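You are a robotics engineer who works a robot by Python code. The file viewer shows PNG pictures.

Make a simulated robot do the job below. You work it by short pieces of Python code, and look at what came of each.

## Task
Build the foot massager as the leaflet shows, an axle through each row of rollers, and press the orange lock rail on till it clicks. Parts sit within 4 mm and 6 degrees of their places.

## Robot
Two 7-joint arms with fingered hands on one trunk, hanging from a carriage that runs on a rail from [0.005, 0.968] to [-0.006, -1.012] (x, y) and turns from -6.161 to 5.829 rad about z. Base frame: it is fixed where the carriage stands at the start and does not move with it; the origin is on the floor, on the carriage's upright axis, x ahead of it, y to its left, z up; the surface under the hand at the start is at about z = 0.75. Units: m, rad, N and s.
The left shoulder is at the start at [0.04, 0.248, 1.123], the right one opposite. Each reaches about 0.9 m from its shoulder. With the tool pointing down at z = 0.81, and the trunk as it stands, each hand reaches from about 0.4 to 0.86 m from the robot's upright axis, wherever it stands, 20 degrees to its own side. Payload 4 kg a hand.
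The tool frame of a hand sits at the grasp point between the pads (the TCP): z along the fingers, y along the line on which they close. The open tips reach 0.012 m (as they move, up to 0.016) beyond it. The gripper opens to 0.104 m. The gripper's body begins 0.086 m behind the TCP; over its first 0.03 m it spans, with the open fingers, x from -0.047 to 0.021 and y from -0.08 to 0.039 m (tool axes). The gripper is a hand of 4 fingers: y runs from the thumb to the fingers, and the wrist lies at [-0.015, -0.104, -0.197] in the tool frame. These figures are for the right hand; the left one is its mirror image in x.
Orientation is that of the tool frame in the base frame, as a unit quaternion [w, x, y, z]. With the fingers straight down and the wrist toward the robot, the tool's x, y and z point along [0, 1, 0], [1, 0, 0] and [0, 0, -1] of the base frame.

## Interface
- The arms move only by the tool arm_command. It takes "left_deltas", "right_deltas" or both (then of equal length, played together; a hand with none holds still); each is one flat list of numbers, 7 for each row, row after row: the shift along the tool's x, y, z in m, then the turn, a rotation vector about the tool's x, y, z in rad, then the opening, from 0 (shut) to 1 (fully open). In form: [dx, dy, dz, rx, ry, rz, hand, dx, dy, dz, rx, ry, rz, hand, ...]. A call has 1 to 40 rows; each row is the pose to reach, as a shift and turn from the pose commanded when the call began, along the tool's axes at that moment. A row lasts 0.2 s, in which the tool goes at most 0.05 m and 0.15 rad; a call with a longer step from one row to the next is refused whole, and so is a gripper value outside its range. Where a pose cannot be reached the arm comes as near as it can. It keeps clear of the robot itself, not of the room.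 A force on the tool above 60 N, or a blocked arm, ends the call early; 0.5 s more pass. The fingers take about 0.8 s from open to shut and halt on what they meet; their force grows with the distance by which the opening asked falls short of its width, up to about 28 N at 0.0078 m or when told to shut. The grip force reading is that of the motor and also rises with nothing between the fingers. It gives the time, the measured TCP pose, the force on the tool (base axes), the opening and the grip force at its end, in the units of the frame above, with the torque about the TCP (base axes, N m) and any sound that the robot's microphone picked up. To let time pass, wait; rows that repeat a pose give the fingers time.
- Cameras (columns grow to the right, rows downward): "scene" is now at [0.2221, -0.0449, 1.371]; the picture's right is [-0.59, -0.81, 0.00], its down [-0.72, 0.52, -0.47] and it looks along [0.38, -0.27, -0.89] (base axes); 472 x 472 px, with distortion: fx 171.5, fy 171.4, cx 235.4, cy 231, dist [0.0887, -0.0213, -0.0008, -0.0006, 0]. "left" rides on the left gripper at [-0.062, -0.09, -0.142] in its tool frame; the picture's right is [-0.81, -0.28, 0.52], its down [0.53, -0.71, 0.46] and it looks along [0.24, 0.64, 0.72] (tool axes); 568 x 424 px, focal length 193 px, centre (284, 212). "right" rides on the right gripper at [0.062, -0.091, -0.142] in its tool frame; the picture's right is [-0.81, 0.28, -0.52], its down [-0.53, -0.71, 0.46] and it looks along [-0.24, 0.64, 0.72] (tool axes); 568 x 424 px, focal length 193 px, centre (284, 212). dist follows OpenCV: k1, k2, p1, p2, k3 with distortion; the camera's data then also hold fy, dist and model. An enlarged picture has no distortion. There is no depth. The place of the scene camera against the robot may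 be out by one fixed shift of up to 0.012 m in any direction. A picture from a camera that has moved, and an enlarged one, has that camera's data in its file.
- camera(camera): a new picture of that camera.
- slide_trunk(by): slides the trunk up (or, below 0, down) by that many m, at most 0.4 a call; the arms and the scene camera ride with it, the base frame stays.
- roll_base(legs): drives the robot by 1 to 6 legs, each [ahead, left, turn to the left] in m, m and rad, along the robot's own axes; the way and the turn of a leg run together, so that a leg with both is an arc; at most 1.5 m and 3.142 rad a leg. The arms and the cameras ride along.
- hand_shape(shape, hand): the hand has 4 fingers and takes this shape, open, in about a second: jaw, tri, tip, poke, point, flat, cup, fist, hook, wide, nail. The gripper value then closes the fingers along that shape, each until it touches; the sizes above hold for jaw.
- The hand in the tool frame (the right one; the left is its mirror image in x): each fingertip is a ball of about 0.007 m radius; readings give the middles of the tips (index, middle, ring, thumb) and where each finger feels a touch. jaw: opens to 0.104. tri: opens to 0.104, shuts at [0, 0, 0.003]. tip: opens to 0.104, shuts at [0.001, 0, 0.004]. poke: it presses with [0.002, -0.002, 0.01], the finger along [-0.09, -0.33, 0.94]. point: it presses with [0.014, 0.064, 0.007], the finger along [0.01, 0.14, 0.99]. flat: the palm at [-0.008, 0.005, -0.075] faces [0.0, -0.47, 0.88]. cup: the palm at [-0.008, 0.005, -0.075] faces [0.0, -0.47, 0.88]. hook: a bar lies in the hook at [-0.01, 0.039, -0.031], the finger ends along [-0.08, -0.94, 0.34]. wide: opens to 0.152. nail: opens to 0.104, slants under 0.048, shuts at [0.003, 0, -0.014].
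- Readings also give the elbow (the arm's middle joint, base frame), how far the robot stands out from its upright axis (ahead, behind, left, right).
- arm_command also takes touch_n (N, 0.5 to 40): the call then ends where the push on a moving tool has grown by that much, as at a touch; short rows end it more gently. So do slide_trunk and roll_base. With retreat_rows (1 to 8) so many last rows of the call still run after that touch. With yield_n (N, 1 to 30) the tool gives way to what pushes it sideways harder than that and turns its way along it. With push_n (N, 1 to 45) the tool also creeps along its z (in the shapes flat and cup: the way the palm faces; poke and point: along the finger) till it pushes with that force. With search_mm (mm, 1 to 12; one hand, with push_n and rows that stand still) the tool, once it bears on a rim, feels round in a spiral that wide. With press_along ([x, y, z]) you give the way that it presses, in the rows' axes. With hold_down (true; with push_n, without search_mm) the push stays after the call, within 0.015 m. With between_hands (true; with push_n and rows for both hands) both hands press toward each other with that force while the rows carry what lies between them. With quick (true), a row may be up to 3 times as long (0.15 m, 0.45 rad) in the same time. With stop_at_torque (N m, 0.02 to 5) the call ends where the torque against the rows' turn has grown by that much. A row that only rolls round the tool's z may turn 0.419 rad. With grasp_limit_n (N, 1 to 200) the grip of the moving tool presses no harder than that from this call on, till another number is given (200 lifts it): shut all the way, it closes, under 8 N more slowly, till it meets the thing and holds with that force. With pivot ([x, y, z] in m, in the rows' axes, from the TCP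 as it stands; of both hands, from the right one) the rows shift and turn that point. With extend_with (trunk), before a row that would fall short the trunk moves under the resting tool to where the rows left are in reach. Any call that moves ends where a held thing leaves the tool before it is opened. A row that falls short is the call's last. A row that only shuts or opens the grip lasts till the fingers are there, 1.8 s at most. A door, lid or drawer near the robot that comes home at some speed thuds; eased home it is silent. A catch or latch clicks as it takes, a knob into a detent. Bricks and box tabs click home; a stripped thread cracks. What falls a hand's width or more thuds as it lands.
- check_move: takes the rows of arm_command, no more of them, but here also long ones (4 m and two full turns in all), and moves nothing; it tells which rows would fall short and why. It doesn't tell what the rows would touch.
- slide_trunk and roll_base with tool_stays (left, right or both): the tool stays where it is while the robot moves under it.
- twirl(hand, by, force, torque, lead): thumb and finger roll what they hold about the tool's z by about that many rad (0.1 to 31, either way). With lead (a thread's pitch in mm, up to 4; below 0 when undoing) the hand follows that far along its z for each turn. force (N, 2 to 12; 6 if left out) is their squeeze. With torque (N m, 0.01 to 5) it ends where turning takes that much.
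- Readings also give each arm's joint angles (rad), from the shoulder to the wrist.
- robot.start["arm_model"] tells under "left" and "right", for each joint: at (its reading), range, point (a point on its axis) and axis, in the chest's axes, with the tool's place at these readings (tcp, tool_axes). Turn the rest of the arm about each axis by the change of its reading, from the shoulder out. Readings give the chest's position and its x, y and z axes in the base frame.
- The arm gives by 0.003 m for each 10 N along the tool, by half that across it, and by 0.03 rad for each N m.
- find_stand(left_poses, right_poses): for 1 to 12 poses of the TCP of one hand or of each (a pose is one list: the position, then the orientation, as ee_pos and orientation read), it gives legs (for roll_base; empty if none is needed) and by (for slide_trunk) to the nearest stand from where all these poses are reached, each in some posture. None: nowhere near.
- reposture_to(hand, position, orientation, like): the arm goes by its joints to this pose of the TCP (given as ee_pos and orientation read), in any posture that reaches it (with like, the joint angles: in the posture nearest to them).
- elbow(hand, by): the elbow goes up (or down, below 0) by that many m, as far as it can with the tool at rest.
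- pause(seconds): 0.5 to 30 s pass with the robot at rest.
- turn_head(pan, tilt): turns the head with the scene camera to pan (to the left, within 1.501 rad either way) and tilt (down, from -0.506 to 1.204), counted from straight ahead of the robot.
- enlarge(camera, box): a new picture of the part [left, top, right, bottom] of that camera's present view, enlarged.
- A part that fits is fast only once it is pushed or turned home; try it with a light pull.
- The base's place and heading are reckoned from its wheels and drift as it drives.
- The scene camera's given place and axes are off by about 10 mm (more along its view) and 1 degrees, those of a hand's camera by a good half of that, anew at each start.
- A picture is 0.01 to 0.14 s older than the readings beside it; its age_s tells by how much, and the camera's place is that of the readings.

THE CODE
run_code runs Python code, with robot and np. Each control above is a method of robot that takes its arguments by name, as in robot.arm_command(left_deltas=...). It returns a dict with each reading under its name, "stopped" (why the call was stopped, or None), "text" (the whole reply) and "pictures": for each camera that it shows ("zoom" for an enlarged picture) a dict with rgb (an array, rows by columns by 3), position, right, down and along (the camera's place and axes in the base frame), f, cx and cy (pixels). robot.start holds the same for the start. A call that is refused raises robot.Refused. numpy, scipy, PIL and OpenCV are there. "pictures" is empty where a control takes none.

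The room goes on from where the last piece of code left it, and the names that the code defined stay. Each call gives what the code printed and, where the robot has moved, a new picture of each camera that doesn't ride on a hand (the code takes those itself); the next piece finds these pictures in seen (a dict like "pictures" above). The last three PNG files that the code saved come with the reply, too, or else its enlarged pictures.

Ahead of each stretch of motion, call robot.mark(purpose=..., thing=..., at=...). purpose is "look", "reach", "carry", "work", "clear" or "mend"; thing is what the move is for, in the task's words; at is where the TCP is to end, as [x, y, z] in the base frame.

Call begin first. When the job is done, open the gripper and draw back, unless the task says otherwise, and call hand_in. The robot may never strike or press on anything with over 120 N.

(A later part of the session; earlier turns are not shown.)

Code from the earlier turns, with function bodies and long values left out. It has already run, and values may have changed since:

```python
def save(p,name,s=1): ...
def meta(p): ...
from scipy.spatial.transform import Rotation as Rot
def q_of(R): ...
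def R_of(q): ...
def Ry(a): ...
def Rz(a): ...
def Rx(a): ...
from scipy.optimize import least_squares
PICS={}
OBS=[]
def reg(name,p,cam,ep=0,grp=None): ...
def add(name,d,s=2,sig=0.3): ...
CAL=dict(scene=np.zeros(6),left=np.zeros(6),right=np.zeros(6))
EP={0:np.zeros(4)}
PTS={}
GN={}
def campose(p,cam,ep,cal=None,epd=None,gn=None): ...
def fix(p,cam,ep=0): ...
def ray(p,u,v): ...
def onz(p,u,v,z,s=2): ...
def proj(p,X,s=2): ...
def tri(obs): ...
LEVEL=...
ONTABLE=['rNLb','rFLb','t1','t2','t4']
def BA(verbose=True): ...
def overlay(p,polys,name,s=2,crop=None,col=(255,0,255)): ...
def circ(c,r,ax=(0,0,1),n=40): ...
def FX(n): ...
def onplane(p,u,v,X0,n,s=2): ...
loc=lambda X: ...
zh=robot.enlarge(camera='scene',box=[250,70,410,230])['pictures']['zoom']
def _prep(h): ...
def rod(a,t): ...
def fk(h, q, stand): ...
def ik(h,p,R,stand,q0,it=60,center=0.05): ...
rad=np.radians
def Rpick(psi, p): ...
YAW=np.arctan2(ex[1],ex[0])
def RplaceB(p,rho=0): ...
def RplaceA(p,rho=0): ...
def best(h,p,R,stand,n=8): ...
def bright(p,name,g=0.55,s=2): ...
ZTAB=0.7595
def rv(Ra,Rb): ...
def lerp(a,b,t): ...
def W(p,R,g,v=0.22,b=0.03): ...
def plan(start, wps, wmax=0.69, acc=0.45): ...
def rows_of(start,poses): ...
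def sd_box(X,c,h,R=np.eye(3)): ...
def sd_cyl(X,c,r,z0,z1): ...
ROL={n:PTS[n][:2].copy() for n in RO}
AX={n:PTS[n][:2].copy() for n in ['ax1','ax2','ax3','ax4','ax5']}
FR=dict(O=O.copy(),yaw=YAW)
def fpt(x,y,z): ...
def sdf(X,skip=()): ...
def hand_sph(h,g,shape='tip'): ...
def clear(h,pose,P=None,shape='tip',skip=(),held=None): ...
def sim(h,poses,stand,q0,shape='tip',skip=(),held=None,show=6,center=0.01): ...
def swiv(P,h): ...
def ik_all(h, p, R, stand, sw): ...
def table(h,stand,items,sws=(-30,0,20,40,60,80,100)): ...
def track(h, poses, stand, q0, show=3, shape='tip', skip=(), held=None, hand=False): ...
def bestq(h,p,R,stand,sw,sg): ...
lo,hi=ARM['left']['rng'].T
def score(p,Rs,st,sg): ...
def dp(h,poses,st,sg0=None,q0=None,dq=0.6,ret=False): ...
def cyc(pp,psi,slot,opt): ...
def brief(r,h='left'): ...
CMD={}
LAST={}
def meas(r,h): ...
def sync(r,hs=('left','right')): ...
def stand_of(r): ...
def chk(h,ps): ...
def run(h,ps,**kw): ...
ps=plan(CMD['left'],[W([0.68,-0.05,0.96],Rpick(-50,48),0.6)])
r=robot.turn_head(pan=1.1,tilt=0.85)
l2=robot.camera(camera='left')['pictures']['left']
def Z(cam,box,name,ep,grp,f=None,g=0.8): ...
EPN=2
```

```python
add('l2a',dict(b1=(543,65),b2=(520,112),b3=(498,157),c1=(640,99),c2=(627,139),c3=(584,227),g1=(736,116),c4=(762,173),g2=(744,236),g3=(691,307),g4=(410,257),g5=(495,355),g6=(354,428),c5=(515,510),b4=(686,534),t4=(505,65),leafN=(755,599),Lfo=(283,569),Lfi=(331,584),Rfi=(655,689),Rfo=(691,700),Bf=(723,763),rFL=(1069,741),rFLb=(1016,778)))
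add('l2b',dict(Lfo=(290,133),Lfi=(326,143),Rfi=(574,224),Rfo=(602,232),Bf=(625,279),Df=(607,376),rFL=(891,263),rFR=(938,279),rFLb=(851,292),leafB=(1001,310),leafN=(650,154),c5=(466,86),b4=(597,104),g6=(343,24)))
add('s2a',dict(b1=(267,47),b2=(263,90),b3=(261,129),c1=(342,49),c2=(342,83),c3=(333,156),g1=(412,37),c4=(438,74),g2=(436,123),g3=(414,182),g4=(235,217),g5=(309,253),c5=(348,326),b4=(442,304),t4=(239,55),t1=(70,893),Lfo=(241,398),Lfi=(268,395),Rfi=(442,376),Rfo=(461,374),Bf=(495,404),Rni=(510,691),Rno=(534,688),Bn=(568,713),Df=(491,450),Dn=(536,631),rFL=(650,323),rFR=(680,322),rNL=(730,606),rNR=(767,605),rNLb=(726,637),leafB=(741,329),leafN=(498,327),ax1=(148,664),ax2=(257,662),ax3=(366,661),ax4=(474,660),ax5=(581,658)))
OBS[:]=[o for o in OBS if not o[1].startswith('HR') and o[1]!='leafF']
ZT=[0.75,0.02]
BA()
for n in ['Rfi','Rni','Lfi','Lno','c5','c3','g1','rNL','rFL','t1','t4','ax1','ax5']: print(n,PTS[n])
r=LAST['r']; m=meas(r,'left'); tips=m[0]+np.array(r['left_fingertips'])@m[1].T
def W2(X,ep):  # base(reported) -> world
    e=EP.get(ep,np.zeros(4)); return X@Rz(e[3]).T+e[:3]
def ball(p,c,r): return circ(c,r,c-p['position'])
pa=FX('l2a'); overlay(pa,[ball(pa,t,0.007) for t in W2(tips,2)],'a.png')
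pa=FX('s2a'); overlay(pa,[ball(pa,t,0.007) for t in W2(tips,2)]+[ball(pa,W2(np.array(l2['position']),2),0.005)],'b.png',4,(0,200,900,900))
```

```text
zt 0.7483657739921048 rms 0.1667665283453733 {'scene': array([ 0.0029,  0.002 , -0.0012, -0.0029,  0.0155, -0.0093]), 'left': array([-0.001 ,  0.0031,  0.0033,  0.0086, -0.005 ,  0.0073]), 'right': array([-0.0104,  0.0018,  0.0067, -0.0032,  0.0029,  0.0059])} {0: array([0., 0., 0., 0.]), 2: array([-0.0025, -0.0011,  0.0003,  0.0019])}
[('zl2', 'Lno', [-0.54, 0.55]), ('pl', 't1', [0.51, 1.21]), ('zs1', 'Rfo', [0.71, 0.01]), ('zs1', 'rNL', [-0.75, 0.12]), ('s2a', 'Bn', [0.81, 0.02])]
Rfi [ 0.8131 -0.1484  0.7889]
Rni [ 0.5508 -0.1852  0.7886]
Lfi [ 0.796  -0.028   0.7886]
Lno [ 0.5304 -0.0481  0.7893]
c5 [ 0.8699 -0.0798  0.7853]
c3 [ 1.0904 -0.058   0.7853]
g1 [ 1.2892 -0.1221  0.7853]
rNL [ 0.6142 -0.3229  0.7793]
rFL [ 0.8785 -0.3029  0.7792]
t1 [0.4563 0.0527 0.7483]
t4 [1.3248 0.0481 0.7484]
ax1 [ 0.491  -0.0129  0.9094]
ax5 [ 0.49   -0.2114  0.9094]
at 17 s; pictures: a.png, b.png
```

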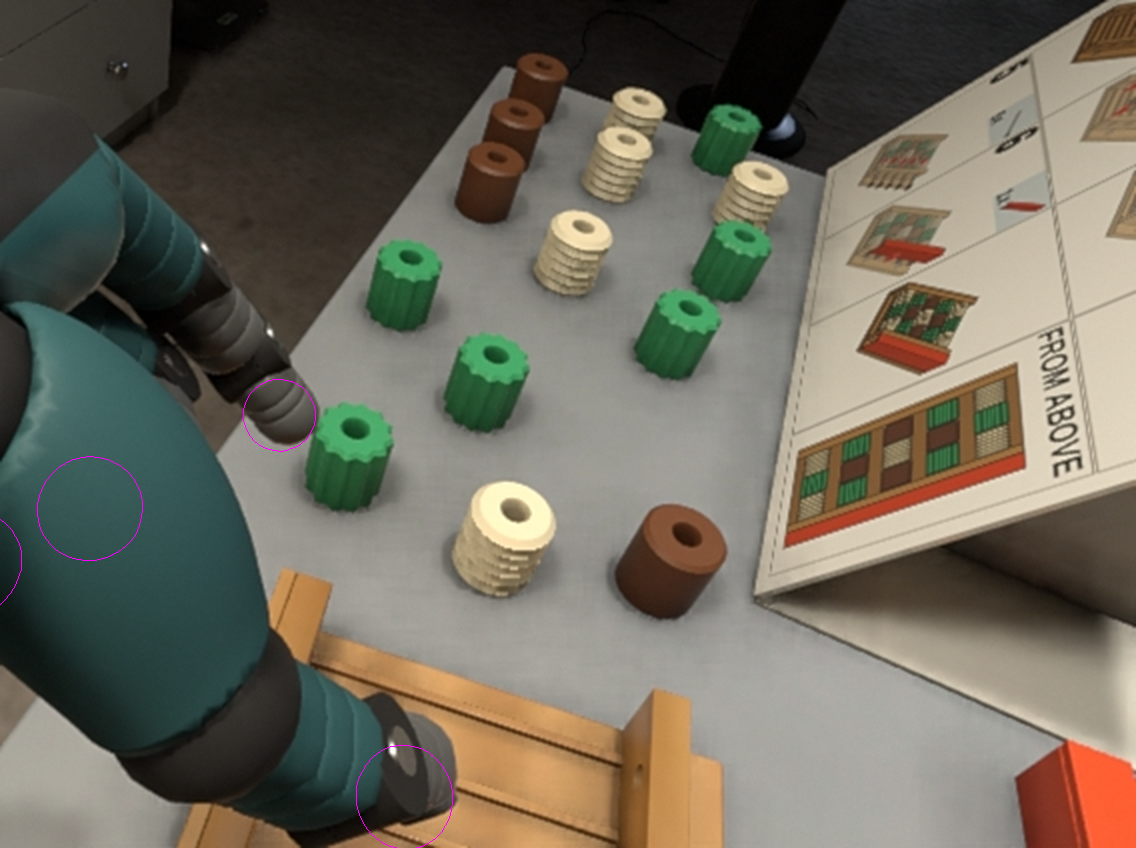

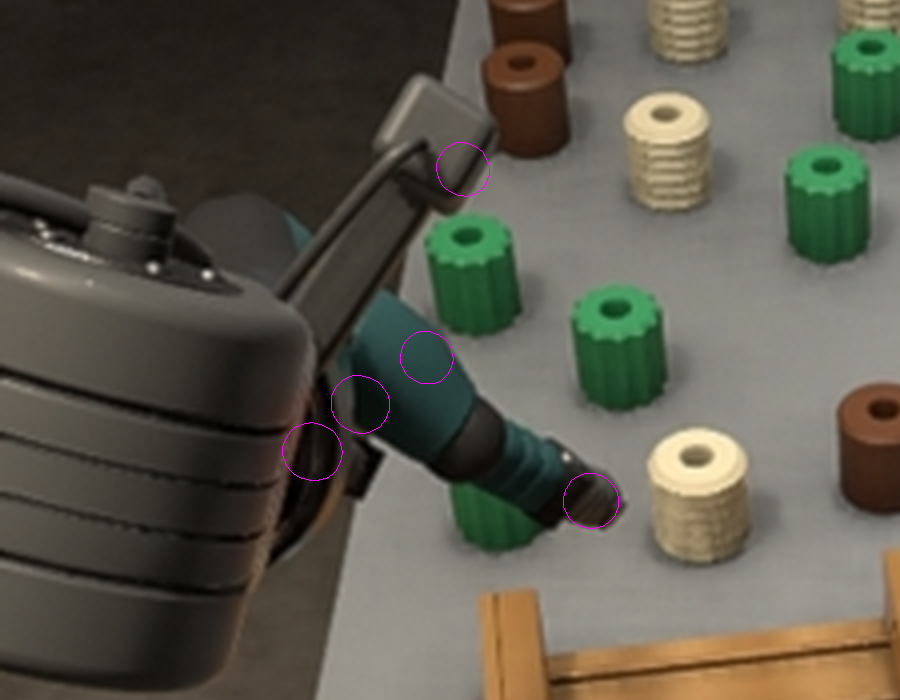

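```python
def B2(X,ep=None):  # world -> reported base frame of this epoch
    e=EP.get(EPN if ep is None else ep,np.zeros(4)); return (np.asarray(X)-e[:3])@Rz(e[3])
def refresh():
    global ZTAB,YAW
    Q={n:B2(x) for n,x in PTS.items()}
    ZTAB=np.mean([Q[n][2] for n in ONTABLE])
    e=(Q['Rfi']-Q['Rni']+Q['Lfo']-Q['Lno']+Q['Bf']-Q['Bn']+Q['Rfo']-Q['Rno']); YAW=FR['yaw']=np.arctan2(e[1],e[0]); FR['O']=(Q['Rfi']+Q['Rni'])/2
    for n in list(ROL):
        if n not in MOVED: ROL[n]=Q[n][:2].copy()
    for n in list(AX): AX[n]=Q[n][:2].copy()
    return Q
MOVED=set()
Q=refresh()
def floc(X): return Rz(FR['yaw']).T@(np.asarray(X)-np.array([FR['O'][0],FR['O'][1],ZTAB]))
print(ZTAB,np.degrees(YAW),{n:floc(Q[n]) for n in ['Bf','Bn','Df','Dn','Lfi','Lfo','Lno','Rfi','Rfo','Rni','Rno']}); print(ROL)
r=LAST['r']; st0=stand_of(r); print(st0)
for z in (1.12,1.06,1.0):
    st=(st0[0],st0[1],z); print('Z',z)
    q,e,P=ik('left',CMD['left'][0],CMD['left'][1],st,r['left_joint angles'],center=0); cur=CMD['left']
    for nm,pp,psi,slot in [('c5',ROL['c5'],-50,(0,0.06)),('c3',ROL['c3'],-42,(0.103,0.1)),('x',(1.04,-0.05),-42,(-0.103,0.02)),('g6',ROL['g6'],-55,(-0.103,0.1))]:
        Rp=Rpick(psi,35); G=np.r_[pp,ZTAB+0.023]; pre=G-0.05*Rp[:,2]+[0,0,0.04]
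        ps=plan(cur,[W(pre,Rp,0.6),W(G,Rp,0.6)]); q,s=track('left',ps,st,q); print(' pick',nm,s,np.round(q,1)); cur=(G,Rp,0.33)
        Rq=RplaceB(35,20*(slot[0]<-0.1)); T=fpt(*slot,0.03)
        ps=plan(cur,[W(G+[-0.02,0,0.08],Rp,0.33),W(T+[0.02,0,0.07],Rq,0.33),W(T,Rq,0.33)]); q,s=track('left',ps,st,q); print(' place',s,np.round(q,1)); cur=(T+[0.0,0,0.05],Rq,0.5)
```

```text
0.7481153978184087 8.020632558802149 {'Bf': array([ 0.1336, -0.0382,  0.0076]), 'Bn': array([-0.1322, -0.0382,  0.0075]), 'Df': array([ 0.077 , -0.0256,  0.0196]), 'Dn': array([-0.0783, -0.0262,  0.0197]), 'Lfi': array([0.1325, 0.1214, 0.0403]), 'Lfo': array([0.1323, 0.1396, 0.0404]), 'Lno': array([-0.1333,  0.139 ,  0.0409]), 'Rfi': array([ 0.1324, -0.0003,  0.0405]), 'Rfo': array([ 0.1328, -0.0132,  0.0405]), 'Rni': array([-0.1324,  0.0003,  0.0403]), 'Rno': array([-0.1326, -0.0132,  0.0402])}
{'b1': array([1.2713, 0.0116]), 'b2': array([1.1961, 0.009 ]), 'b3': array([1.133 , 0.0051]), 'c1': array([ 1.2687, -0.0594]), 'c2': array([ 1.2087, -0.0616]), 'c3': array([ 1.0928, -0.059 ]), 'g1': array([ 1.2915, -0.1234]), 'c4': array([ 1.2246, -0.1484]), 'g2': array([ 1.1435, -0.1458]), 'g3': array([ 1.0551, -0.127 ]), 'g4': array([1.0078, 0.0159]), 'g5': array([ 0.96  , -0.0455]), 'g6': array([ 0.8792, -0.005 ]), 'c5': array([ 0.8723, -0.0803]), 'b4': array([ 0.8979, -0.1488])}
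(0.0004, np.float64(-1.131166644695016), 1.1232)
Z 1.12
 pick c5 n=9 bad [7] marg [0.3 0.4 0.2 0.1 2.3 0.8 0. ] sw 67..88 | wrist/wallL 17@8 wrist/base 50@8 wrist/table 58@8 [-0.7  1.2  0.3  1.6 -0.  -0.8  2.8]
 place n=17 bad [] marg [0.2 0.4 1.9 0.6 1.6 0.4 0.3] sw 45..105 | wrist/ax5 28@16 wrist/wallL 33@0 wrist/ax4 44@16 [-1.   2.2  0.3  1.7  1.3 -1.5  1.8]
 pick c3 n=16 bad [12, 14, 15] marg [0.2 0.5 0.4 0.4 1.6 0.5 0.3] sw 47..65 |  [ 1.2  1.1 -2.   0.4  0.9 -0.3  2.7]
 place n=17 bad [0, 1] marg [0.9 1.  0.2 0.7 2.  0.4 0.4] sw 56..76 | cam/wallR 54@16 [ 1.7  1.4 -2.2  1.5  0.9 -1.6  1.4]
 pick x n=16 bad [3] marg [0.8 0.8 0.4 0.7 2.  0.3 0.1] sw 60..82 | wrist/g6 21@15 wrist/wallL 29@15 wrist/c5 36@15 [ 0.5  1.2 -0.8  0.7  0.2 -0.5  2.7]
 place n=18 bad [] marg [0.1 0.3 1.8 0.7 1.2 0.6 0.3] sw 45..82 | wrist/ax5 32@17 wrist/g6 39@0 wrist/wallL 42@0 [-1.   2.3  0.4  1.7  1.6 -1.4  1.6]
 pick g6 n=16 bad [] marg [0.3 0.4 0.1 0.5 1.2 0.6 0. ] sw 45..79 | wrist/table 59@15 [ 2.1  2.  -2.5  1.6 -0.1 -0.6  2.9]
 place n=18 bad [] marg [0.8 0.4 0.1 0.4 1.6 0.1 0.2] sw 75..87 | cam/ax5 5@17 wrist/ax5 13@17 wrist/ax4 13@17 [ 1.7  1.4 -2.2  2.   1.2 -1.7  1.6]
Z 1.06
 pick c5 n=9 bad [] marg [1.2 0.3 0.4 0.1 2.1 0.8 0. ] sw 69..73 | wrist/wallL 17@8 wrist/base 50@8 wrist/table 58@8 [ 1.7  1.8 -2.2  1.7  0.1 -0.9  3. ]
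 place n=17 bad [] marg [1.2 0.6 0.4 0.6 2.  0.  0.1] sw 77..98 | wrist/ax5 28@16 wrist/wallL 33@0 wrist/ax4 43@16 [ 1.5  1.4 -1.7  1.8  0.9 -1.9  1.5]
 pick c3 n=16 bad [15] marg [0.6 0.9 0.1 0.2 2.  0.  0.7] sw 77..104 | elbow/ax1 29@14 upper/ax1 32@14 wrist/g6 33@14 [ 0.9  1.1 -0.8  0.3  0.5 -0.4  2. ]
 place n=17 bad [0] marg [1.4 1.  1.7 0.6 2.1 0.1 0.8] sw 87..99 | cam/wallR 54@16 [ 0.3  1.3 -0.4  1.6  0.6 -1.9  1.1]
 pick x n=16 bad [] marg [1.2 0.7 1.8 0.9 1.9 0.1 0.3] sw 61..95 | wrist/g6 21@15 wrist/wallL 29@15 wrist/c5 36@15 [ 0.4  1.3 -0.7  0.9  0.4 -0.6  2.6]
 place n=18 bad [] marg [0.3 0.3 1.9 0.7 1.1 0.5 0.4] sw 50..83 | wrist/ax5 32@17 wrist/g6 39@0 wrist/wallL 42@0 [-0.8  2.2  0.4  1.8  1.7 -1.5  1.6]
 pick g6 n=16 bad [] marg [0.5 0.4 0.5 0.4 1.2 0.4 0. ] sw 50..70 | wrist/table 59@15 [ 1.6  2.  -2.1  1.7  0.  -0.6  3. ]
 place n=18 bad [] marg [0.5 0.4 0.5 0.4 1.5 0.  0.2] sw 69..86 | cam/ax5 5@17 wrist/ax5 13@17 wrist/ax4 13@17 [-0.6  1.8  0.3  2.   1.4 -1.7  1.6]
Z 1.0
 pick c5 n=9 bad [] marg [1.8 0.2 0.9 0.1 1.8 0.8 0.1] sw 71..71 | wrist/wallL 17@8 wrist/base 50@8 wrist/table 58@8 [ 1.2  1.8 -1.6  1.8  0.3 -0.9  2.9]
 place n=17 bad [12] marg [0.4 0.6 0.9 0.5 1.7 0.  0.2] sw 65..95 | wrist/ax5 28@16 wrist/wallL 33@0 wrist/ax4 44@16 [-0.7  1.9  0.4  1.9  1.2 -1.8  1.5]
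 pick c3 n=16 bad [] marg [0.7 0.7 1.8 0.4 1.7 0.1 0.8] sw 69..108 | upper/ax1 15@15 wrist/g6 20@15 elbow/ax1 25@15 [ 0.9  1.1 -0.7  0.4  0.5 -0.5  2. ]
 place n=17 bad [] marg [1.4 1.  1.7 0.5 2.1 0.  0.9] sw 92..104 | upper/ax1 35@0 wrist/g6 36@0 elbow/ax1 44@0 [ 0.4  1.4 -0.4  1.6  0.6 -1.9  1. ]
 pick x n=16 bad [] marg [1.4 0.7 1.6 0.9 1.9 0.  0.4] sw 71..100 | wrist/g6 21@15 wrist/wallL 29@15 wrist/c5 36@15 [ 0.4  1.4 -0.6  1.   0.5 -0.6  2.5]
 place n=18 bad [] marg [0.5 0.3 2.  0.7 1.1 0.4 0.5] sw 50..84 | wrist/ax5 32@17 wrist/g6 39@0 wrist/wallL 42@0 [-0.7  2.2  0.3  1.8  1.7 -1.6  1.5]
 pick g6 n=16 bad [] marg [0.7 0.3 0.7 0.4 1.1 0.4 0.3] sw 54..74 | wrist/table 59@15 [ 1.5  2.  -1.9  1.8  0.3 -0.6  2.7]
 place n=18 bad [] marg [0.9 0.4 0.7 0.4 1.3 0.  0.4] sw 60..86 | cam/ax5 5@17 wrist/ax5 13@17 wrist/ax4 13@17 [-0.3  2.   0.   2.1  1.6 -1.7  1.5]
at 17 s; pictures: none, as the robot has not moved
```

```python
pw=robot.enlarge(camera='scene',box=[70,130,230,260])['pictures']['zoom']; pw=fix(pw,'scene',2)
r=LAST['r']; x,Rr,P,A=fk('left',r['left_joint angles'],stand_of(r)); print(x,r['left_ee_pos'])
Pw=W2(P,2)
pol=[circ(Pw[5]+A[5]*s,0.045,A[5]) for s in (-0.04,0.04)]+[ball(pw,Pw[5],0.066)]
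n,c,rr=hand_sph('left',0.6); X=W2(m[0]+c@m[1].T,2)
pol+=[ball(pw,a,b) for a,b in zip(X,rr)]
pol+=[ball(pw,Pw[3]+(Pw[5]-Pw[3])*t,0.04) for t in (0.4,0.7)]
q=dict(pw); q['rgb']=(np.clip(pw['rgb']/255.,0,1)**0.7*255).astype(np.uint8); overlay(q,pol,'a.png')
# start picture of the right hand
pz=fix(zh,'scene',0); r0=robot.start; x,Rr,P,A=fk('right',r0['right_joint angles'],(0,0,1.122)); m0=meas(r0,'right')
n,c,rr=hand_sph('right',1,'jaw'); X=m0[0]+c@m0[1].T
pol=[circ(P[5]+A[5]*s,0.045,A[5]) for s in (-0.04,0.04)]+[ball(pz,P[5],0.066)]+[ball(pz,a,b) for a,b in zip(X,rr)]
q=dict(pz); q['rgb']=(np.clip(pz['rgb']/255.,0,1)**0.7*255).astype(np.uint8); overlay(q,pol,'b.png')
```

```text
[ 0.6805 -0.0479  0.9605] [0.6811, -0.0481, 0.9603]
at 17 s; pictures: a.png, b.png
```

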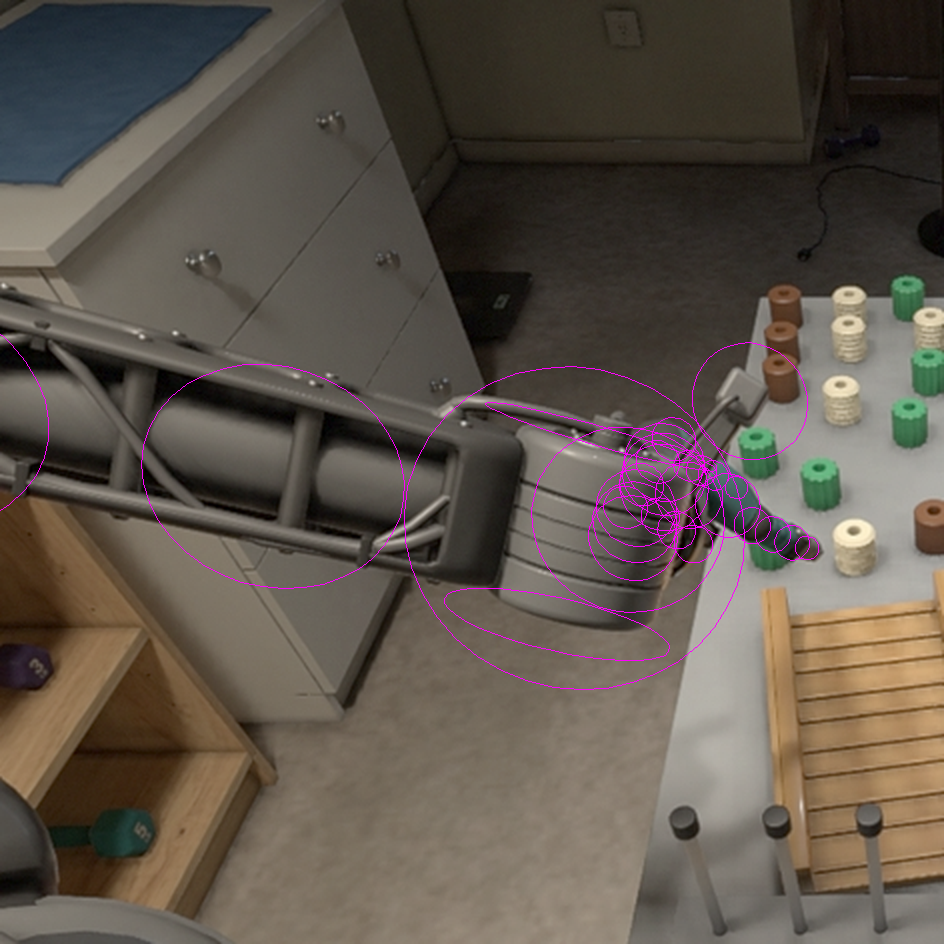

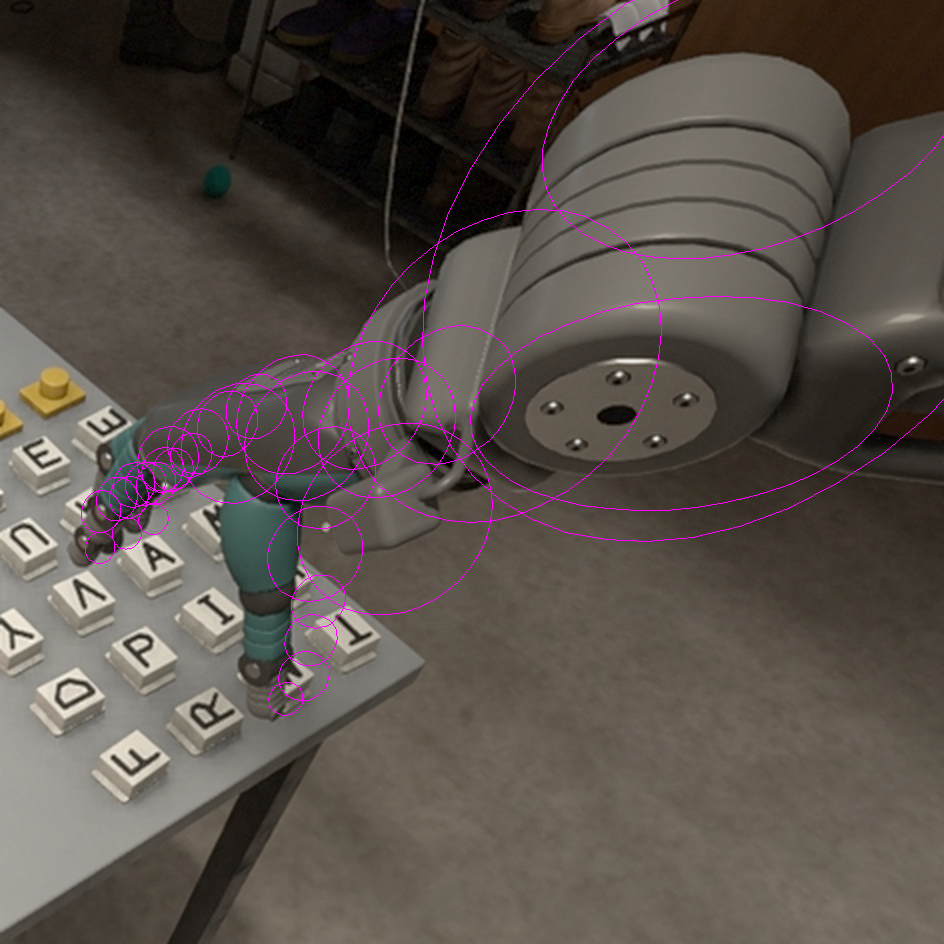

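```python
def hand_sph(h,g,shape='tip'):
    yo=0.007+0.052*g; S=[]
    def seg(n,a,b,r,k=3):
        for t in np.linspace(0,1,k): S.append((n,np.array(a)*(1-t)+np.array(b)*t,r))
    fx={'tip':[0.0],'tri':[-0.008,0.009],'jaw':[-0.006,0.011,0.028]}[shape]
    for x in fx:
        seg('tipF',(x,yo,0.003),(x,yo,0.003),0.007,1); seg('fing',(x-0.001,0.9*yo+0.008,-0.013),(x-0.005,0.5*yo+0.022,-0.042),0.009)
    seg('tipT',(0,-yo,0.002),(0,-yo,0.002),0.007,1); seg('thumb',(0,-0.9*yo-0.01,-0.014),(-0.003,-0.6*yo-0.02,-0.045),0.0095); seg('thumb',(-0.005,-0.4*yo-0.022,-0.062),(0,-0.03,-0.09),0.016,2)
    seg('knuck',(-0.011,0.028,-0.068),(0.033,0.026,-0.074),0.012,4)
    if shape!='jaw': seg('curl',(0.031,0.03,-0.04),(0.026,-0.005,-0.05),0.0095)
    if shape=='tip': seg('curl',(0.011,0.03,-0.036),(0.009,-0.004,-0.044),0.0095)
    for x in (-0.002,0.027): seg('palm',(x,0.002,-0.09),(x,-0.05,-0.125),0.02)
    seg('flange',(0.015,-0.068,-0.148),(0.015,-0.068,-0.148),0.04,1); seg('cam',(-0.063,-0.093,-0.146),(-0.063,-0.093,-0.146),0.019,1)
    m=np.array([1 if h=='left' else -1,1,1])
    return [s[0] for s in S],np.array([s[1]*m for s in S]),np.array([s[2] for s in S])
def clear(h,pose,P=None,shape='tip',skip=(),held=None):
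    n,c,r=hand_sph(h,pose[2],shape); X=pose[0]+c@pose[1].T; n=list(n)
    if held is not None:
        X=np.vstack([X,pose[0]+held[0]@pose[1].T]); r=np.r_[r,np.full(len(held[0]),held[1])]; n+=['held']*len(held[0])
    if P is not None:
        A=[P[5]]+[P[3]+(P[5]-P[3])*t for t in np.linspace(0.15,0.85,7)]+[P[3]]+[P[1]+(P[3]-P[1])*t for t in np.linspace(0,0.85,7)]
        X=np.vstack([X,A]); r=np.r_[r,0.05,[0.043]*7,0.062,[0.055]*7]; n+=['wrist']+['fore']*7+['elbow']+['upper']*7
    else:
        X=np.vstack([X,pose[0]+pose[1]@np.array([0.015 if h=='left' else -0.015,-0.104,-0.197])]); r=np.r_[r,0.05]; n+=['wrist']
    out={}
    for k,d in sdf(X,skip).items():
        d=d-r
        for i in np.where(d<0.06)[0]: out[(n[i],k)]=min(out.get((n[i],k),9),d[i])
    return out
def fmt(C,k=3): return ' '.join('%s/%s %.0f'%(a,b,d*1000) for (a,b),d in sorted(C.items(),key=lambda x:x[1])[:k])
HG=0.023; SH=0.006
def graspTCP(xy,psi,p,hg=None,sh=None):
    R=Rpick(psi,p); d=np.array([np.cos(rad(psi)),np.sin(rad(psi)),0])
    return np.r_[xy,ZTAB+(HG if hg is None else hg)]-d*(SH if sh is None else sh)-R[:,2]*0.003,R
def pickopts(n,st,psis=range(-70,1,10),ps=(32,38,45),g=0.5):
    for p in ps:
        for psi in psis:
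            G,R=graspTCP(ROL[n],psi,p); C={k:v for k,v in clear('left',(G,R,g),skip=[n]).items() if k[1]!='table' or k[0] not in('tipF','tipT')}
            mg=max([np.delete(np.minimum(q-lo,hi-q),3).min() for sw in (60,75,90,105) for q in ik_all('left',G,R,st,rad(sw)) if q[5]<0]+[-1])
            if mg>0 and min(C.values())>0: print(n,'p',p,'psi',psi,'mg %.2f'%mg,fmt(C))
ST=(st0[0],st0[1],1.02)
pickopts('c5',ST); pickopts('c3',ST)
```

```text
c5 p 32 psi 0 mg 0.04 curl/base 7 curl/table 10 flange/wallR 11
c5 p 38 psi 0 mg 0.08 curl/base 11 knuck/wallL 12 curl/table 16
c5 p 45 psi -40 mg 0.57 fing/g6 6 curl/g6 6 palm/wallL 9
c5 p 45 psi -30 mg 0.50 fing/g6 7 knuck/wallL 8 palm/wallL 9
c5 p 45 psi -20 mg 0.37 knuck/wallL 2 fing/g6 9 palm/wallL 13
c5 p 45 psi -10 mg 0.23 knuck/wallL 5 fing/g6 13 curl/wallL 15
c5 p 45 psi 0 mg 0.11 knuck/wallL 15 curl/base 17 curl/wallL 17
c3 p 38 psi -50 mg 1.44 palm/g4 2 fing/b3 8 curl/table 16
c3 p 38 psi -40 mg 0.97 palm/g4 0 knuck/g4 7 fing/b3 11
at 17 s; pictures: none, as the robot has not moved
```

```python
G,Rp=graspTCP(ROL['c5'],-32,48); print(fmt(clear('left',(G,Rp,0.5),skip=['c5']),5))
pre=G-0.03*Rp[:,2]+[0,0,0.025]
dz=st0[2]-1.02
ps=plan(CMD['left'],[W(pre+[0,0,dz],Rp,0.5)])
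print(chk('left',ps)); q,s=track('left',ps,st0,LAST['r']['left_joint angles'],hand=True); print(s,q)
ps2=plan((pre,Rp,0.5),[W(G,Rp,0.5,0.06)]); q,s=track('left',ps2,ST,q,hand=True,skip=['c5']); print(s,q)
Rq=RplaceB(48); T=fpt(0,0.06,0.032)
ps3=plan((G,Rp,0.3),[W(G+[-0.01,0,0.07],Rp,0.33),W(T+[0.0,0,0.06],Rq,0.33),W(T,Rq,0.33)]); q,s=track('left',ps3,ST,q,hand=True,skip=['c5'],show=6); print(s,q)
```

```text
fing/g6 7 curl/g6 12 palm/wallL 13 knuck/wallL 14 tipF/table 16
every row is in reach
left fingertips at the last pose, as now bent (base frame): [[0.871, -0.035, 0.921], [0.814, -0.049, 0.953], [0.798, -0.042, 0.948], [0.829, -0.1, 0.922]]
n=6 bad [] marg [1.9 0.4 1.2 0.1 2.2 0.7 0.2] sw 67..75 |  [ 0.8944  1.776  -1.1639  1.8381  0.6621 -1.348   2.7416]
n=5 bad [] marg [2.  0.8 1.2 0.7 2.2 0.7 0.2] sw 75..75 | fing/g6 7@4 curl/g6 12@4 palm/wallL 13@4 [ 1.013   1.6712 -1.3511  1.7233  0.5904 -1.2972  2.7775]
n=17 bad [10, 12] marg [0.3 0.4 0.2 0.7 1.5 0.  0.2] sw 49..96 | thumb/wallR 15@16 tipF/base 15@16 tipT/base 16@16 knuck/wallR 16@16 fing/g6 20@0 fing/wallR 21@16 [-0.8619  2.1877  0.323   1.7163  1.3511 -1.7651  1.5089]
at 17 s; pictures: scene
```

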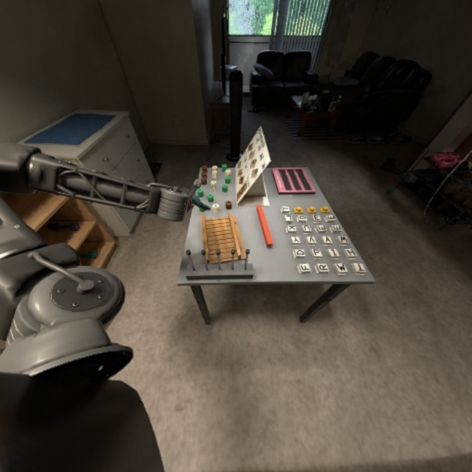

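```python
robot.mark(purpose='reach',thing='cream roller',at=[float(x) for x in G])
r=run('left',ps); brief(r)
r=robot.slide_trunk(by=-float(dz)); brief(r); sync(r)
print(pre)
Z('left',[215,95,445,320],'l3a',2,'l3','a.png')
p=robot.camera(camera='scene')['pictures']['scene']
uv=proj(p,[[0.5,-0.1,0.75],[1.3,-0.1,0.79]],1); print(uv)
Z('scene',[165,140,285,260],'s3a',2,'s3','b.png');
```

```text
off: pos [-0.1  0.2 -1. ] rot [-0.02 -0.07 -0.08]
stopped None | clock 19.0 base [0.002, 0.0011, -1.131] chest [-0.0005, 0.0005, 1.1232]
left [0.8483, -0.0652, 0.9228] [0.345, 0.258, 0.897, -0.099] F [-0.7, -0.2, -0.4] T [0.01, -0.02, 0.03] w 0.0528 gf 0.1 q [0.785, 1.791, -1.079, 1.843, 0.675, -1.33, 2.765] elb [0.5258, 0.2243, 1.1644]
  > left joints allow a turn about the tool's z of: [1.92, -0.524]
stopped None | clock 20.8 base [0.002, 0.0011, -1.131] chest [-0.0003, -0.0001, 1.0204]
left [0.8475, -0.0658, 0.8208] [0.345, 0.259, 0.897, -0.1] F [0.1, -0.5, 0.3] T [-0.02, 0.02, 0.01] w 0.0528 gf 0.0 q [0.78, 1.791, -1.073, 1.843, 0.675, -1.328, 2.765] elb [0.5257, 0.2279, 1.0617]
[ 0.8484 -0.0654  0.8206]
[[219.3367 259.6668]
 [222.4124 149.57  ]]
at 21 s; pictures: scene, a.png, b.png
```

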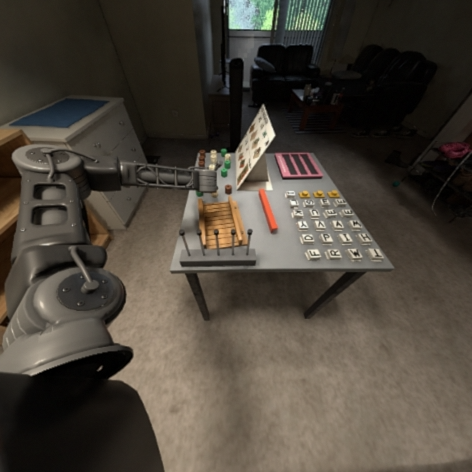

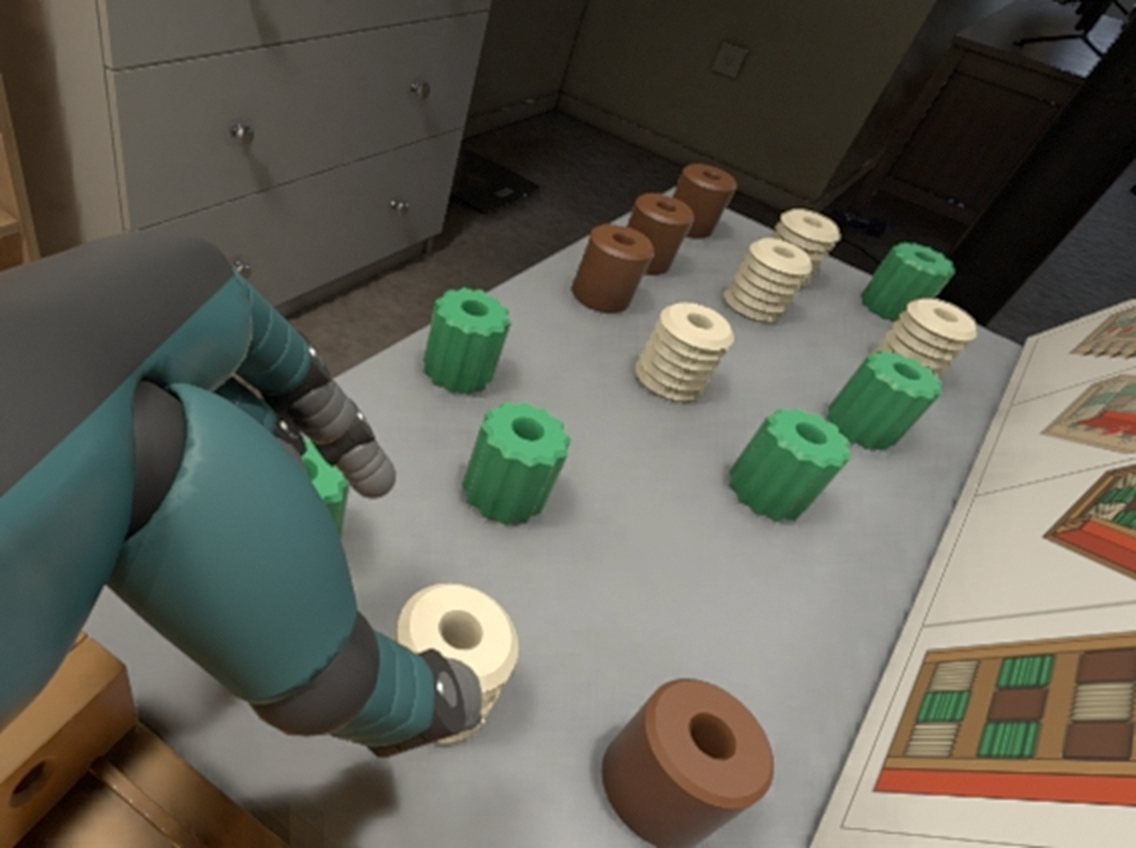

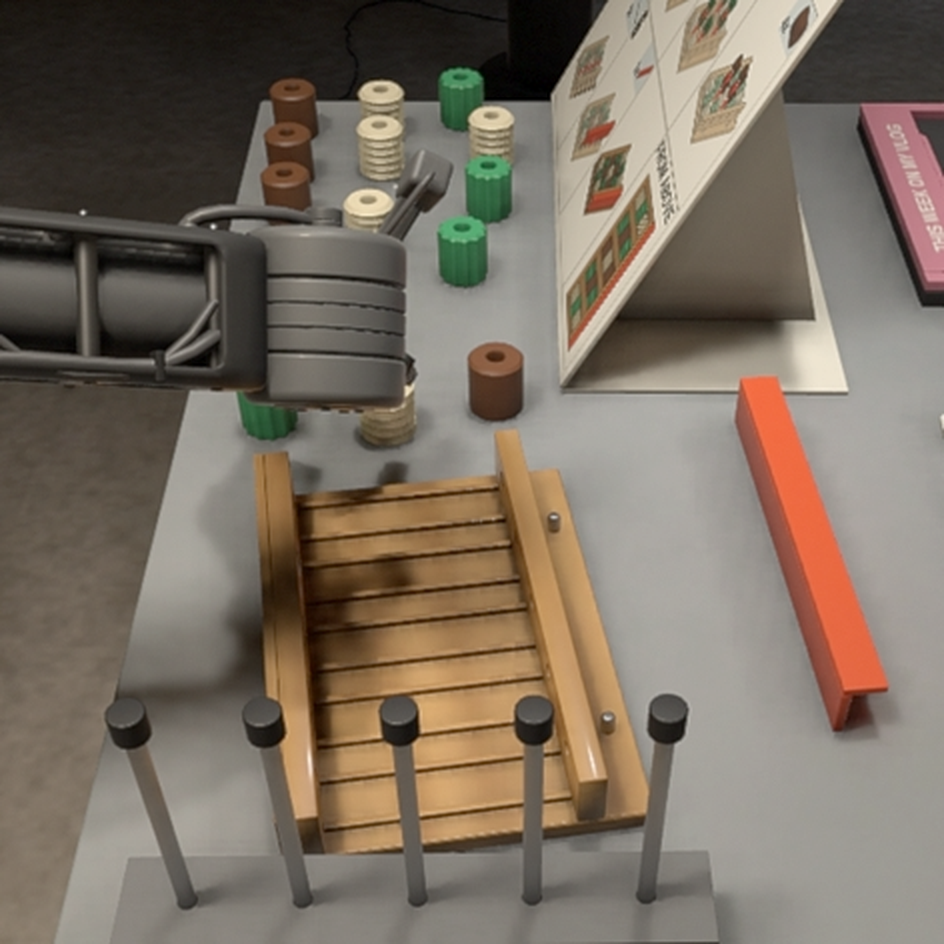

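```python
KN=[]
def known(name,X,u,v,sig=0.5): KN.append((name,np.array(X),u/2,v/2,sig))
CAL['shift']=np.zeros(3)
def campose(p,cam,ep,cal=None,epd=None,gn=None):
    cal=cal or CAL; c=cal[cam]; e=(epd or EP).get(ep,np.zeros(4))
    R=np.stack([p['right'],p['down'],p['along']],1); u,_,vt=np.linalg.svd(R); R=u@vt
    if gn is not None: c=c+gn
    t=np.array(p['position'])+R@c[:3]+(cal['shift'] if cam=='scene' else 0); R=R@Rot.from_rotvec(c[3:]).as_matrix()
    E=Rz(e[3]); return E@R, E@t+e[:3]
def BA(verbose=True):
    names=sorted({o[1] for o in OBS}); names=[n for n in names if len({PICS[o[0]]['grp'] for o in OBS if o[1]==n})>1]
    idx={n:i for i,n in enumerate(names)}
    X0=np.array([PTS[n] if n in PTS else tri([(FX(o[0]),o[2],o[3],1) for o in OBS if o[1]==n])[0] for n in names])
    eps=sorted({P['ep'] for P in PICS.values()}-{0}); by={}
    for o in OBS:
        if o[1] in idx: by.setdefault(o[0],[]).append(o)
    grps=sorted({PICS[n]['grp'] for n in list(by)+[k[0] for k in KN]})
    pre={}
    for n,os_ in by.items():
        p=PICS[n]['p']; R=np.stack([p['right'],p['down'],p['along']],1); u,_,vt=np.linalg.svd(R)
        pre[n]=(u@vt,np.array([idx[o[1]] for o in os_]),np.array([o[2:4] for o in os_]),np.array([[o[4]] for o in os_]))
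    x0=np.concatenate([CAL['scene'],CAL['left'],CAL['right'],CAL['shift']]+[EP.get(e,np.zeros(4)) for e in eps]+[np.zeros(6*len(grps)),[0.75],X0.ravel()])
    def un(x):
        cal=dict(scene=x[:6],left=x[6:12],right=x[12:18],shift=x[18:21]); k=21; epd={0:np.zeros(4)}
        for e in eps: epd[e]=x[k:k+4];k+=4
        gn={g:x[k+6*i:k+6*i+6] for i,g in enumerate(grps)};k+=6*len(grps)
        return cal,epd,gn,x[k],x[k+1:].reshape(-1,3)
    def rodv(v):
        n=np.sqrt(v@v); return rod(v/n,n) if n>1e-12 else np.eye(3)
    def res(x,det=False):
        cal,epd,gn,zt,X=un(x); r=[];D=[]
        for n,os_ in by.items():
            P=PICS[n];p=P['p'];R,ii,uv0,sg=pre[n]; c=cal[P['cam']]+gn[P['grp']]; e=epd[P['ep']]; E=rod(np.array([0,0,1.]),e[3])
            t=E@(p['position']+R@c[:3]+(cal['shift'] if P['cam']=='scene' else 0))+e[:3]; R=E@R@rodv(c[3:])
            c=(X[ii]-t)@R; e=(c[:,:2]/c[:,2:]*p['f']+[p['cx'],p['cy']]-uv0)*(193/p['f'])
            r.append((e/sg).ravel())
            if det: D+=[(n,o[1],ee) for o,ee in zip(os_,e)]
        for n,Xk,u,v,sg in KN:
            P=PICS[n];p=P['p'];R,t=campose(p,P['cam'],0,cal,epd); c=(Xk-t)@R; e=(c[:2]/c[2]*p['f']+[p['cx'],p['cy']]-[u,v])*(193/p['f']); r.append(e/sg)
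            if det: D.append((n,'known',e))
        if det: return D
        r+=[cal['scene']/([0.007]*3+[0.012]*3),cal['left']/([0.004]*3+[0.007]*3),cal['right']/([0.004]*3+[0.007]*3),cal['shift']/0.005]
        r+=[epd[e]/[0.006,0.015,0.0005,0.02] for e in eps]+[g/([0.0003]*3+[0.001]*3) for g in gn.values()]
        for L in LEVEL:
            z=X[[idx[n] for n in L if n in idx],2]
            if len(z): r.append((z-z.mean())/0.0005)
        r.append((X[[idx[n] for n in ONTABLE if n in idx],2]-zt)/0.0007); r.append([(zt-ZT[0])/ZT[1]])
        return np.concatenate(r)
    s=least_squares(res,x0,loss='soft_l1',f_scale=2,x_scale=0.001,max_nfev=12)
    cal,epd,gn,zt,X=un(s.x); CAL.update(cal);EP.update(epd);GN.update(gn);PTS.update({n:X[i] for n,i in idx.items()})
    D=res(s.x,True)
    if verbose:
        print('zt %.4f rms %.3f'%(zt,np.sqrt(np.mean([d[2]**2 for d in D]))),CAL,EP)
        print([(a,b,np.round(c,2).tolist()) for a,b,c in D if np.linalg.norm(c)>0.8 or b=='known'])
def tipsW(r,h): m=meas(r,h); return m[0]+np.array(r[h+'_fingertips'])@m[1].T
add('l3a',dict(b1=(711,175),b2=(668,207),b3=(626,241),c1=(813,222),c2=(786,254),c3=(700,321),g1=(925,256),c4=(946,315),g2=(907,371),g3=(811,433),g4=(475,309),g5=(528,429),c5=(460,629),b4=(712,736),Lfi=(127,667),Lfo=(84,634)))
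add('s3a',dict(b1=(293,88),b2=(288,132),b3=(285,172),c1=(381,89),c2=(380,125),c3=(369,199),g1=(461,77),c4=(492,115),g2=(489,165),g3=(463,227),b4=(496,356),t4=(261,101),Lfo=(256,455),Lfi=(288,452),Rfi=(495,432),Rfo=(517,430),Bf=(558,469),Rni=(579,782),Rno=(607,778),Df=(554,517),Dn=(608,717),rFL=(741,378),rFR=(778,377),rNL=(843,690),rNR=(888,686),rNLb=(835,730),leafB=(848,392),leafN=(561,388),ax1=(126,713),ax2=(262,712),ax3=(399,710),ax4=(534,710),ax5=(668,709)))
known('l3a',tipsW(LAST['r'],'left')[0],373,473)
BA(); old=dict(ROL); Q=refresh(); print(ZTAB,np.degrees(YAW),FR['O'],ROL['c5'],old['c5'],Q['c5'][2]-ZTAB)
pa=FX('l3a'); overlay(pa,[ball(pa,t,0.007) for t in W2(tipsW(LAST['r'],'left'),2)[[0,3]]]+[circ(PTS[n]-[0,0,dz_],rr) for n in ('c5','b4','g5') for dz_,rr in ((0,0.0055),(0.002,0.0175),(0.036,0.0175))],'a.png')
```

```text
zt 0.7493 rms 0.170 {'scene': array([ 0.0012, -0.0001, -0.0072, -0.0029,  0.0138, -0.0118]), 'left': array([-0.0013,  0.0052, -0.006 ,  0.007 , -0.0065,  0.0061]), 'right': array([-0.007 ,  0.0073,  0.0005, -0.0016,  0.002 ,  0.0038]), 'shift': array([-0.0098, -0.0051, -0.0002])} {0: array([0., 0., 0., 0.]), 2: array([-0.    , -0.0008,  0.0005,  0.0019])}
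[('pl', 't1', [0.78, 1.11]), ('s2a', 'Bn', [0.82, -0.0]), ('l3a', 'Lfo', [-0.48, -0.87]), ('l3a', 'known', [-0.44, 0.31])]
0.7488116747151823 8.160912744341902 [ 0.6774 -0.1696  0.789 ] [ 0.8672 -0.0812] [ 0.8723 -0.0803] 0.03662106608635629
at 21 s; pictures: a.png
```

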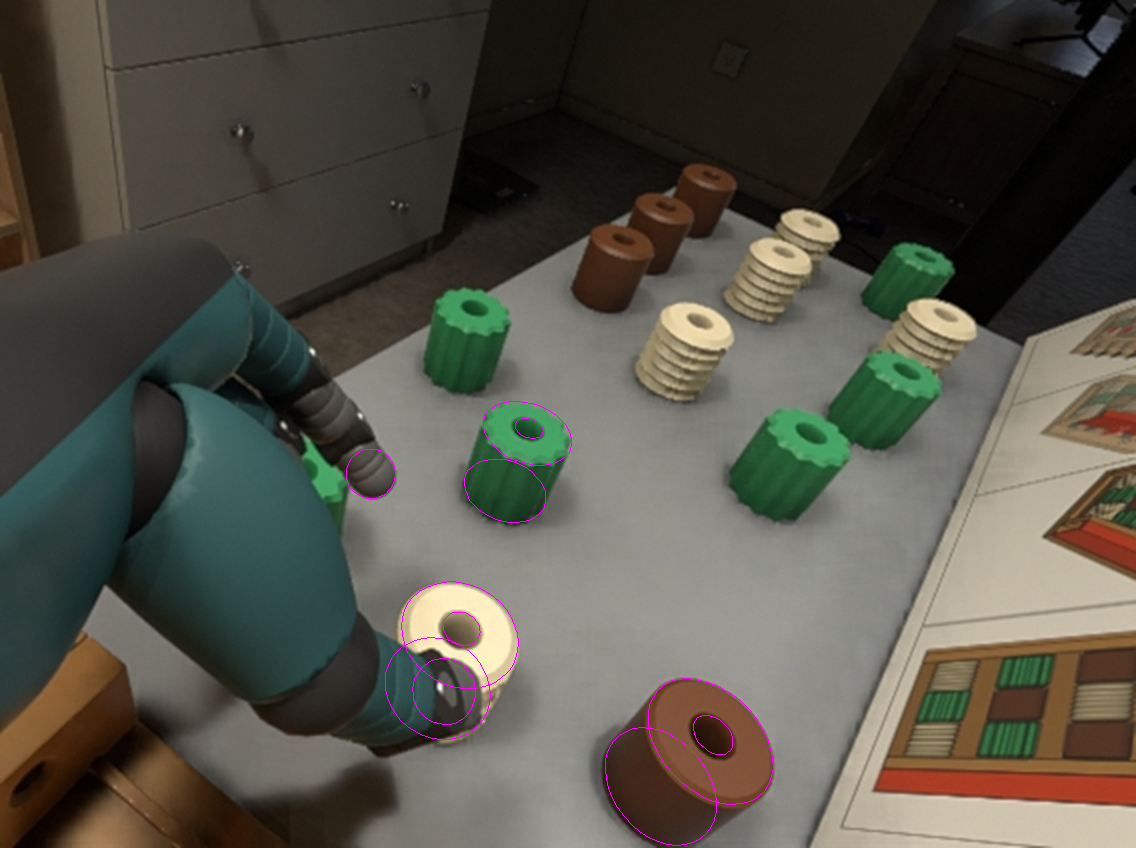

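```python
G,Rp=graspTCP(ROL['c5'],-32,48,0.022,0.003); print(fmt(clear('left',(G,Rp,0.5),skip=['c5']),5))
ps=plan(CMD['left'],[W(G-0.012*Rp[:,2]+[0,0,0.006],Rp,0.5,0.08,0.01),W(G,Rp,0.5,0.05)])
r=run('left',ps); brief(r)
Z('left',[215,95,445,320],'l4a',2,'l4'); known_t=tipsW(r,'left')
pa=FX('l4a'); overlay(pa,[ball(pa,t,0.007) for t in W2(known_t,2)[[0,3]]]+[circ(PTS[n]-[0,0,dz_],rr) for n in ('c5','b4','g5','c3') for dz_,rr in ((0,0.0055),(0.002,0.0175),(0.036,0.0175))],'a.png')
print(r['left_fingertips'],[l for l in r['text'].split('\n') if 'touch' in l])
```

```text
fing/g6 8 curl/g6 12 palm/wallL 12 tipF/table 15 tipT/table 16
  off: pos [ 0.7  1.5 -0.2] rot [-0.02 -0.03  0.29]
stopped None | clock 21.9 base [0.002, 0.0011, -1.131] chest [-0.0005, -0.0001, 1.0204]
left [0.8636, -0.077, 0.7728] [0.345, 0.255, 0.898, -0.098] F [0.0, -0.1, 0.5] T [0.02, 0.02, 0.01] w 0.0528 gf 0.0 q [0.74, 1.679, -1.103, 1.73, 0.607, -1.293, 2.81] elb [0.5342, 0.2059, 1.0341]
  > left joints allow a turn about the tool's z of: [2.094, -0.524]
[[0.0003, 0.0327, 0.0036], [0.0095, -0.0033, -0.0471], [0.0244, -0.0065, -0.0552], [0.0005, -0.0335, 0.0032]] []
at 22 s; pictures: scene, a.png
```

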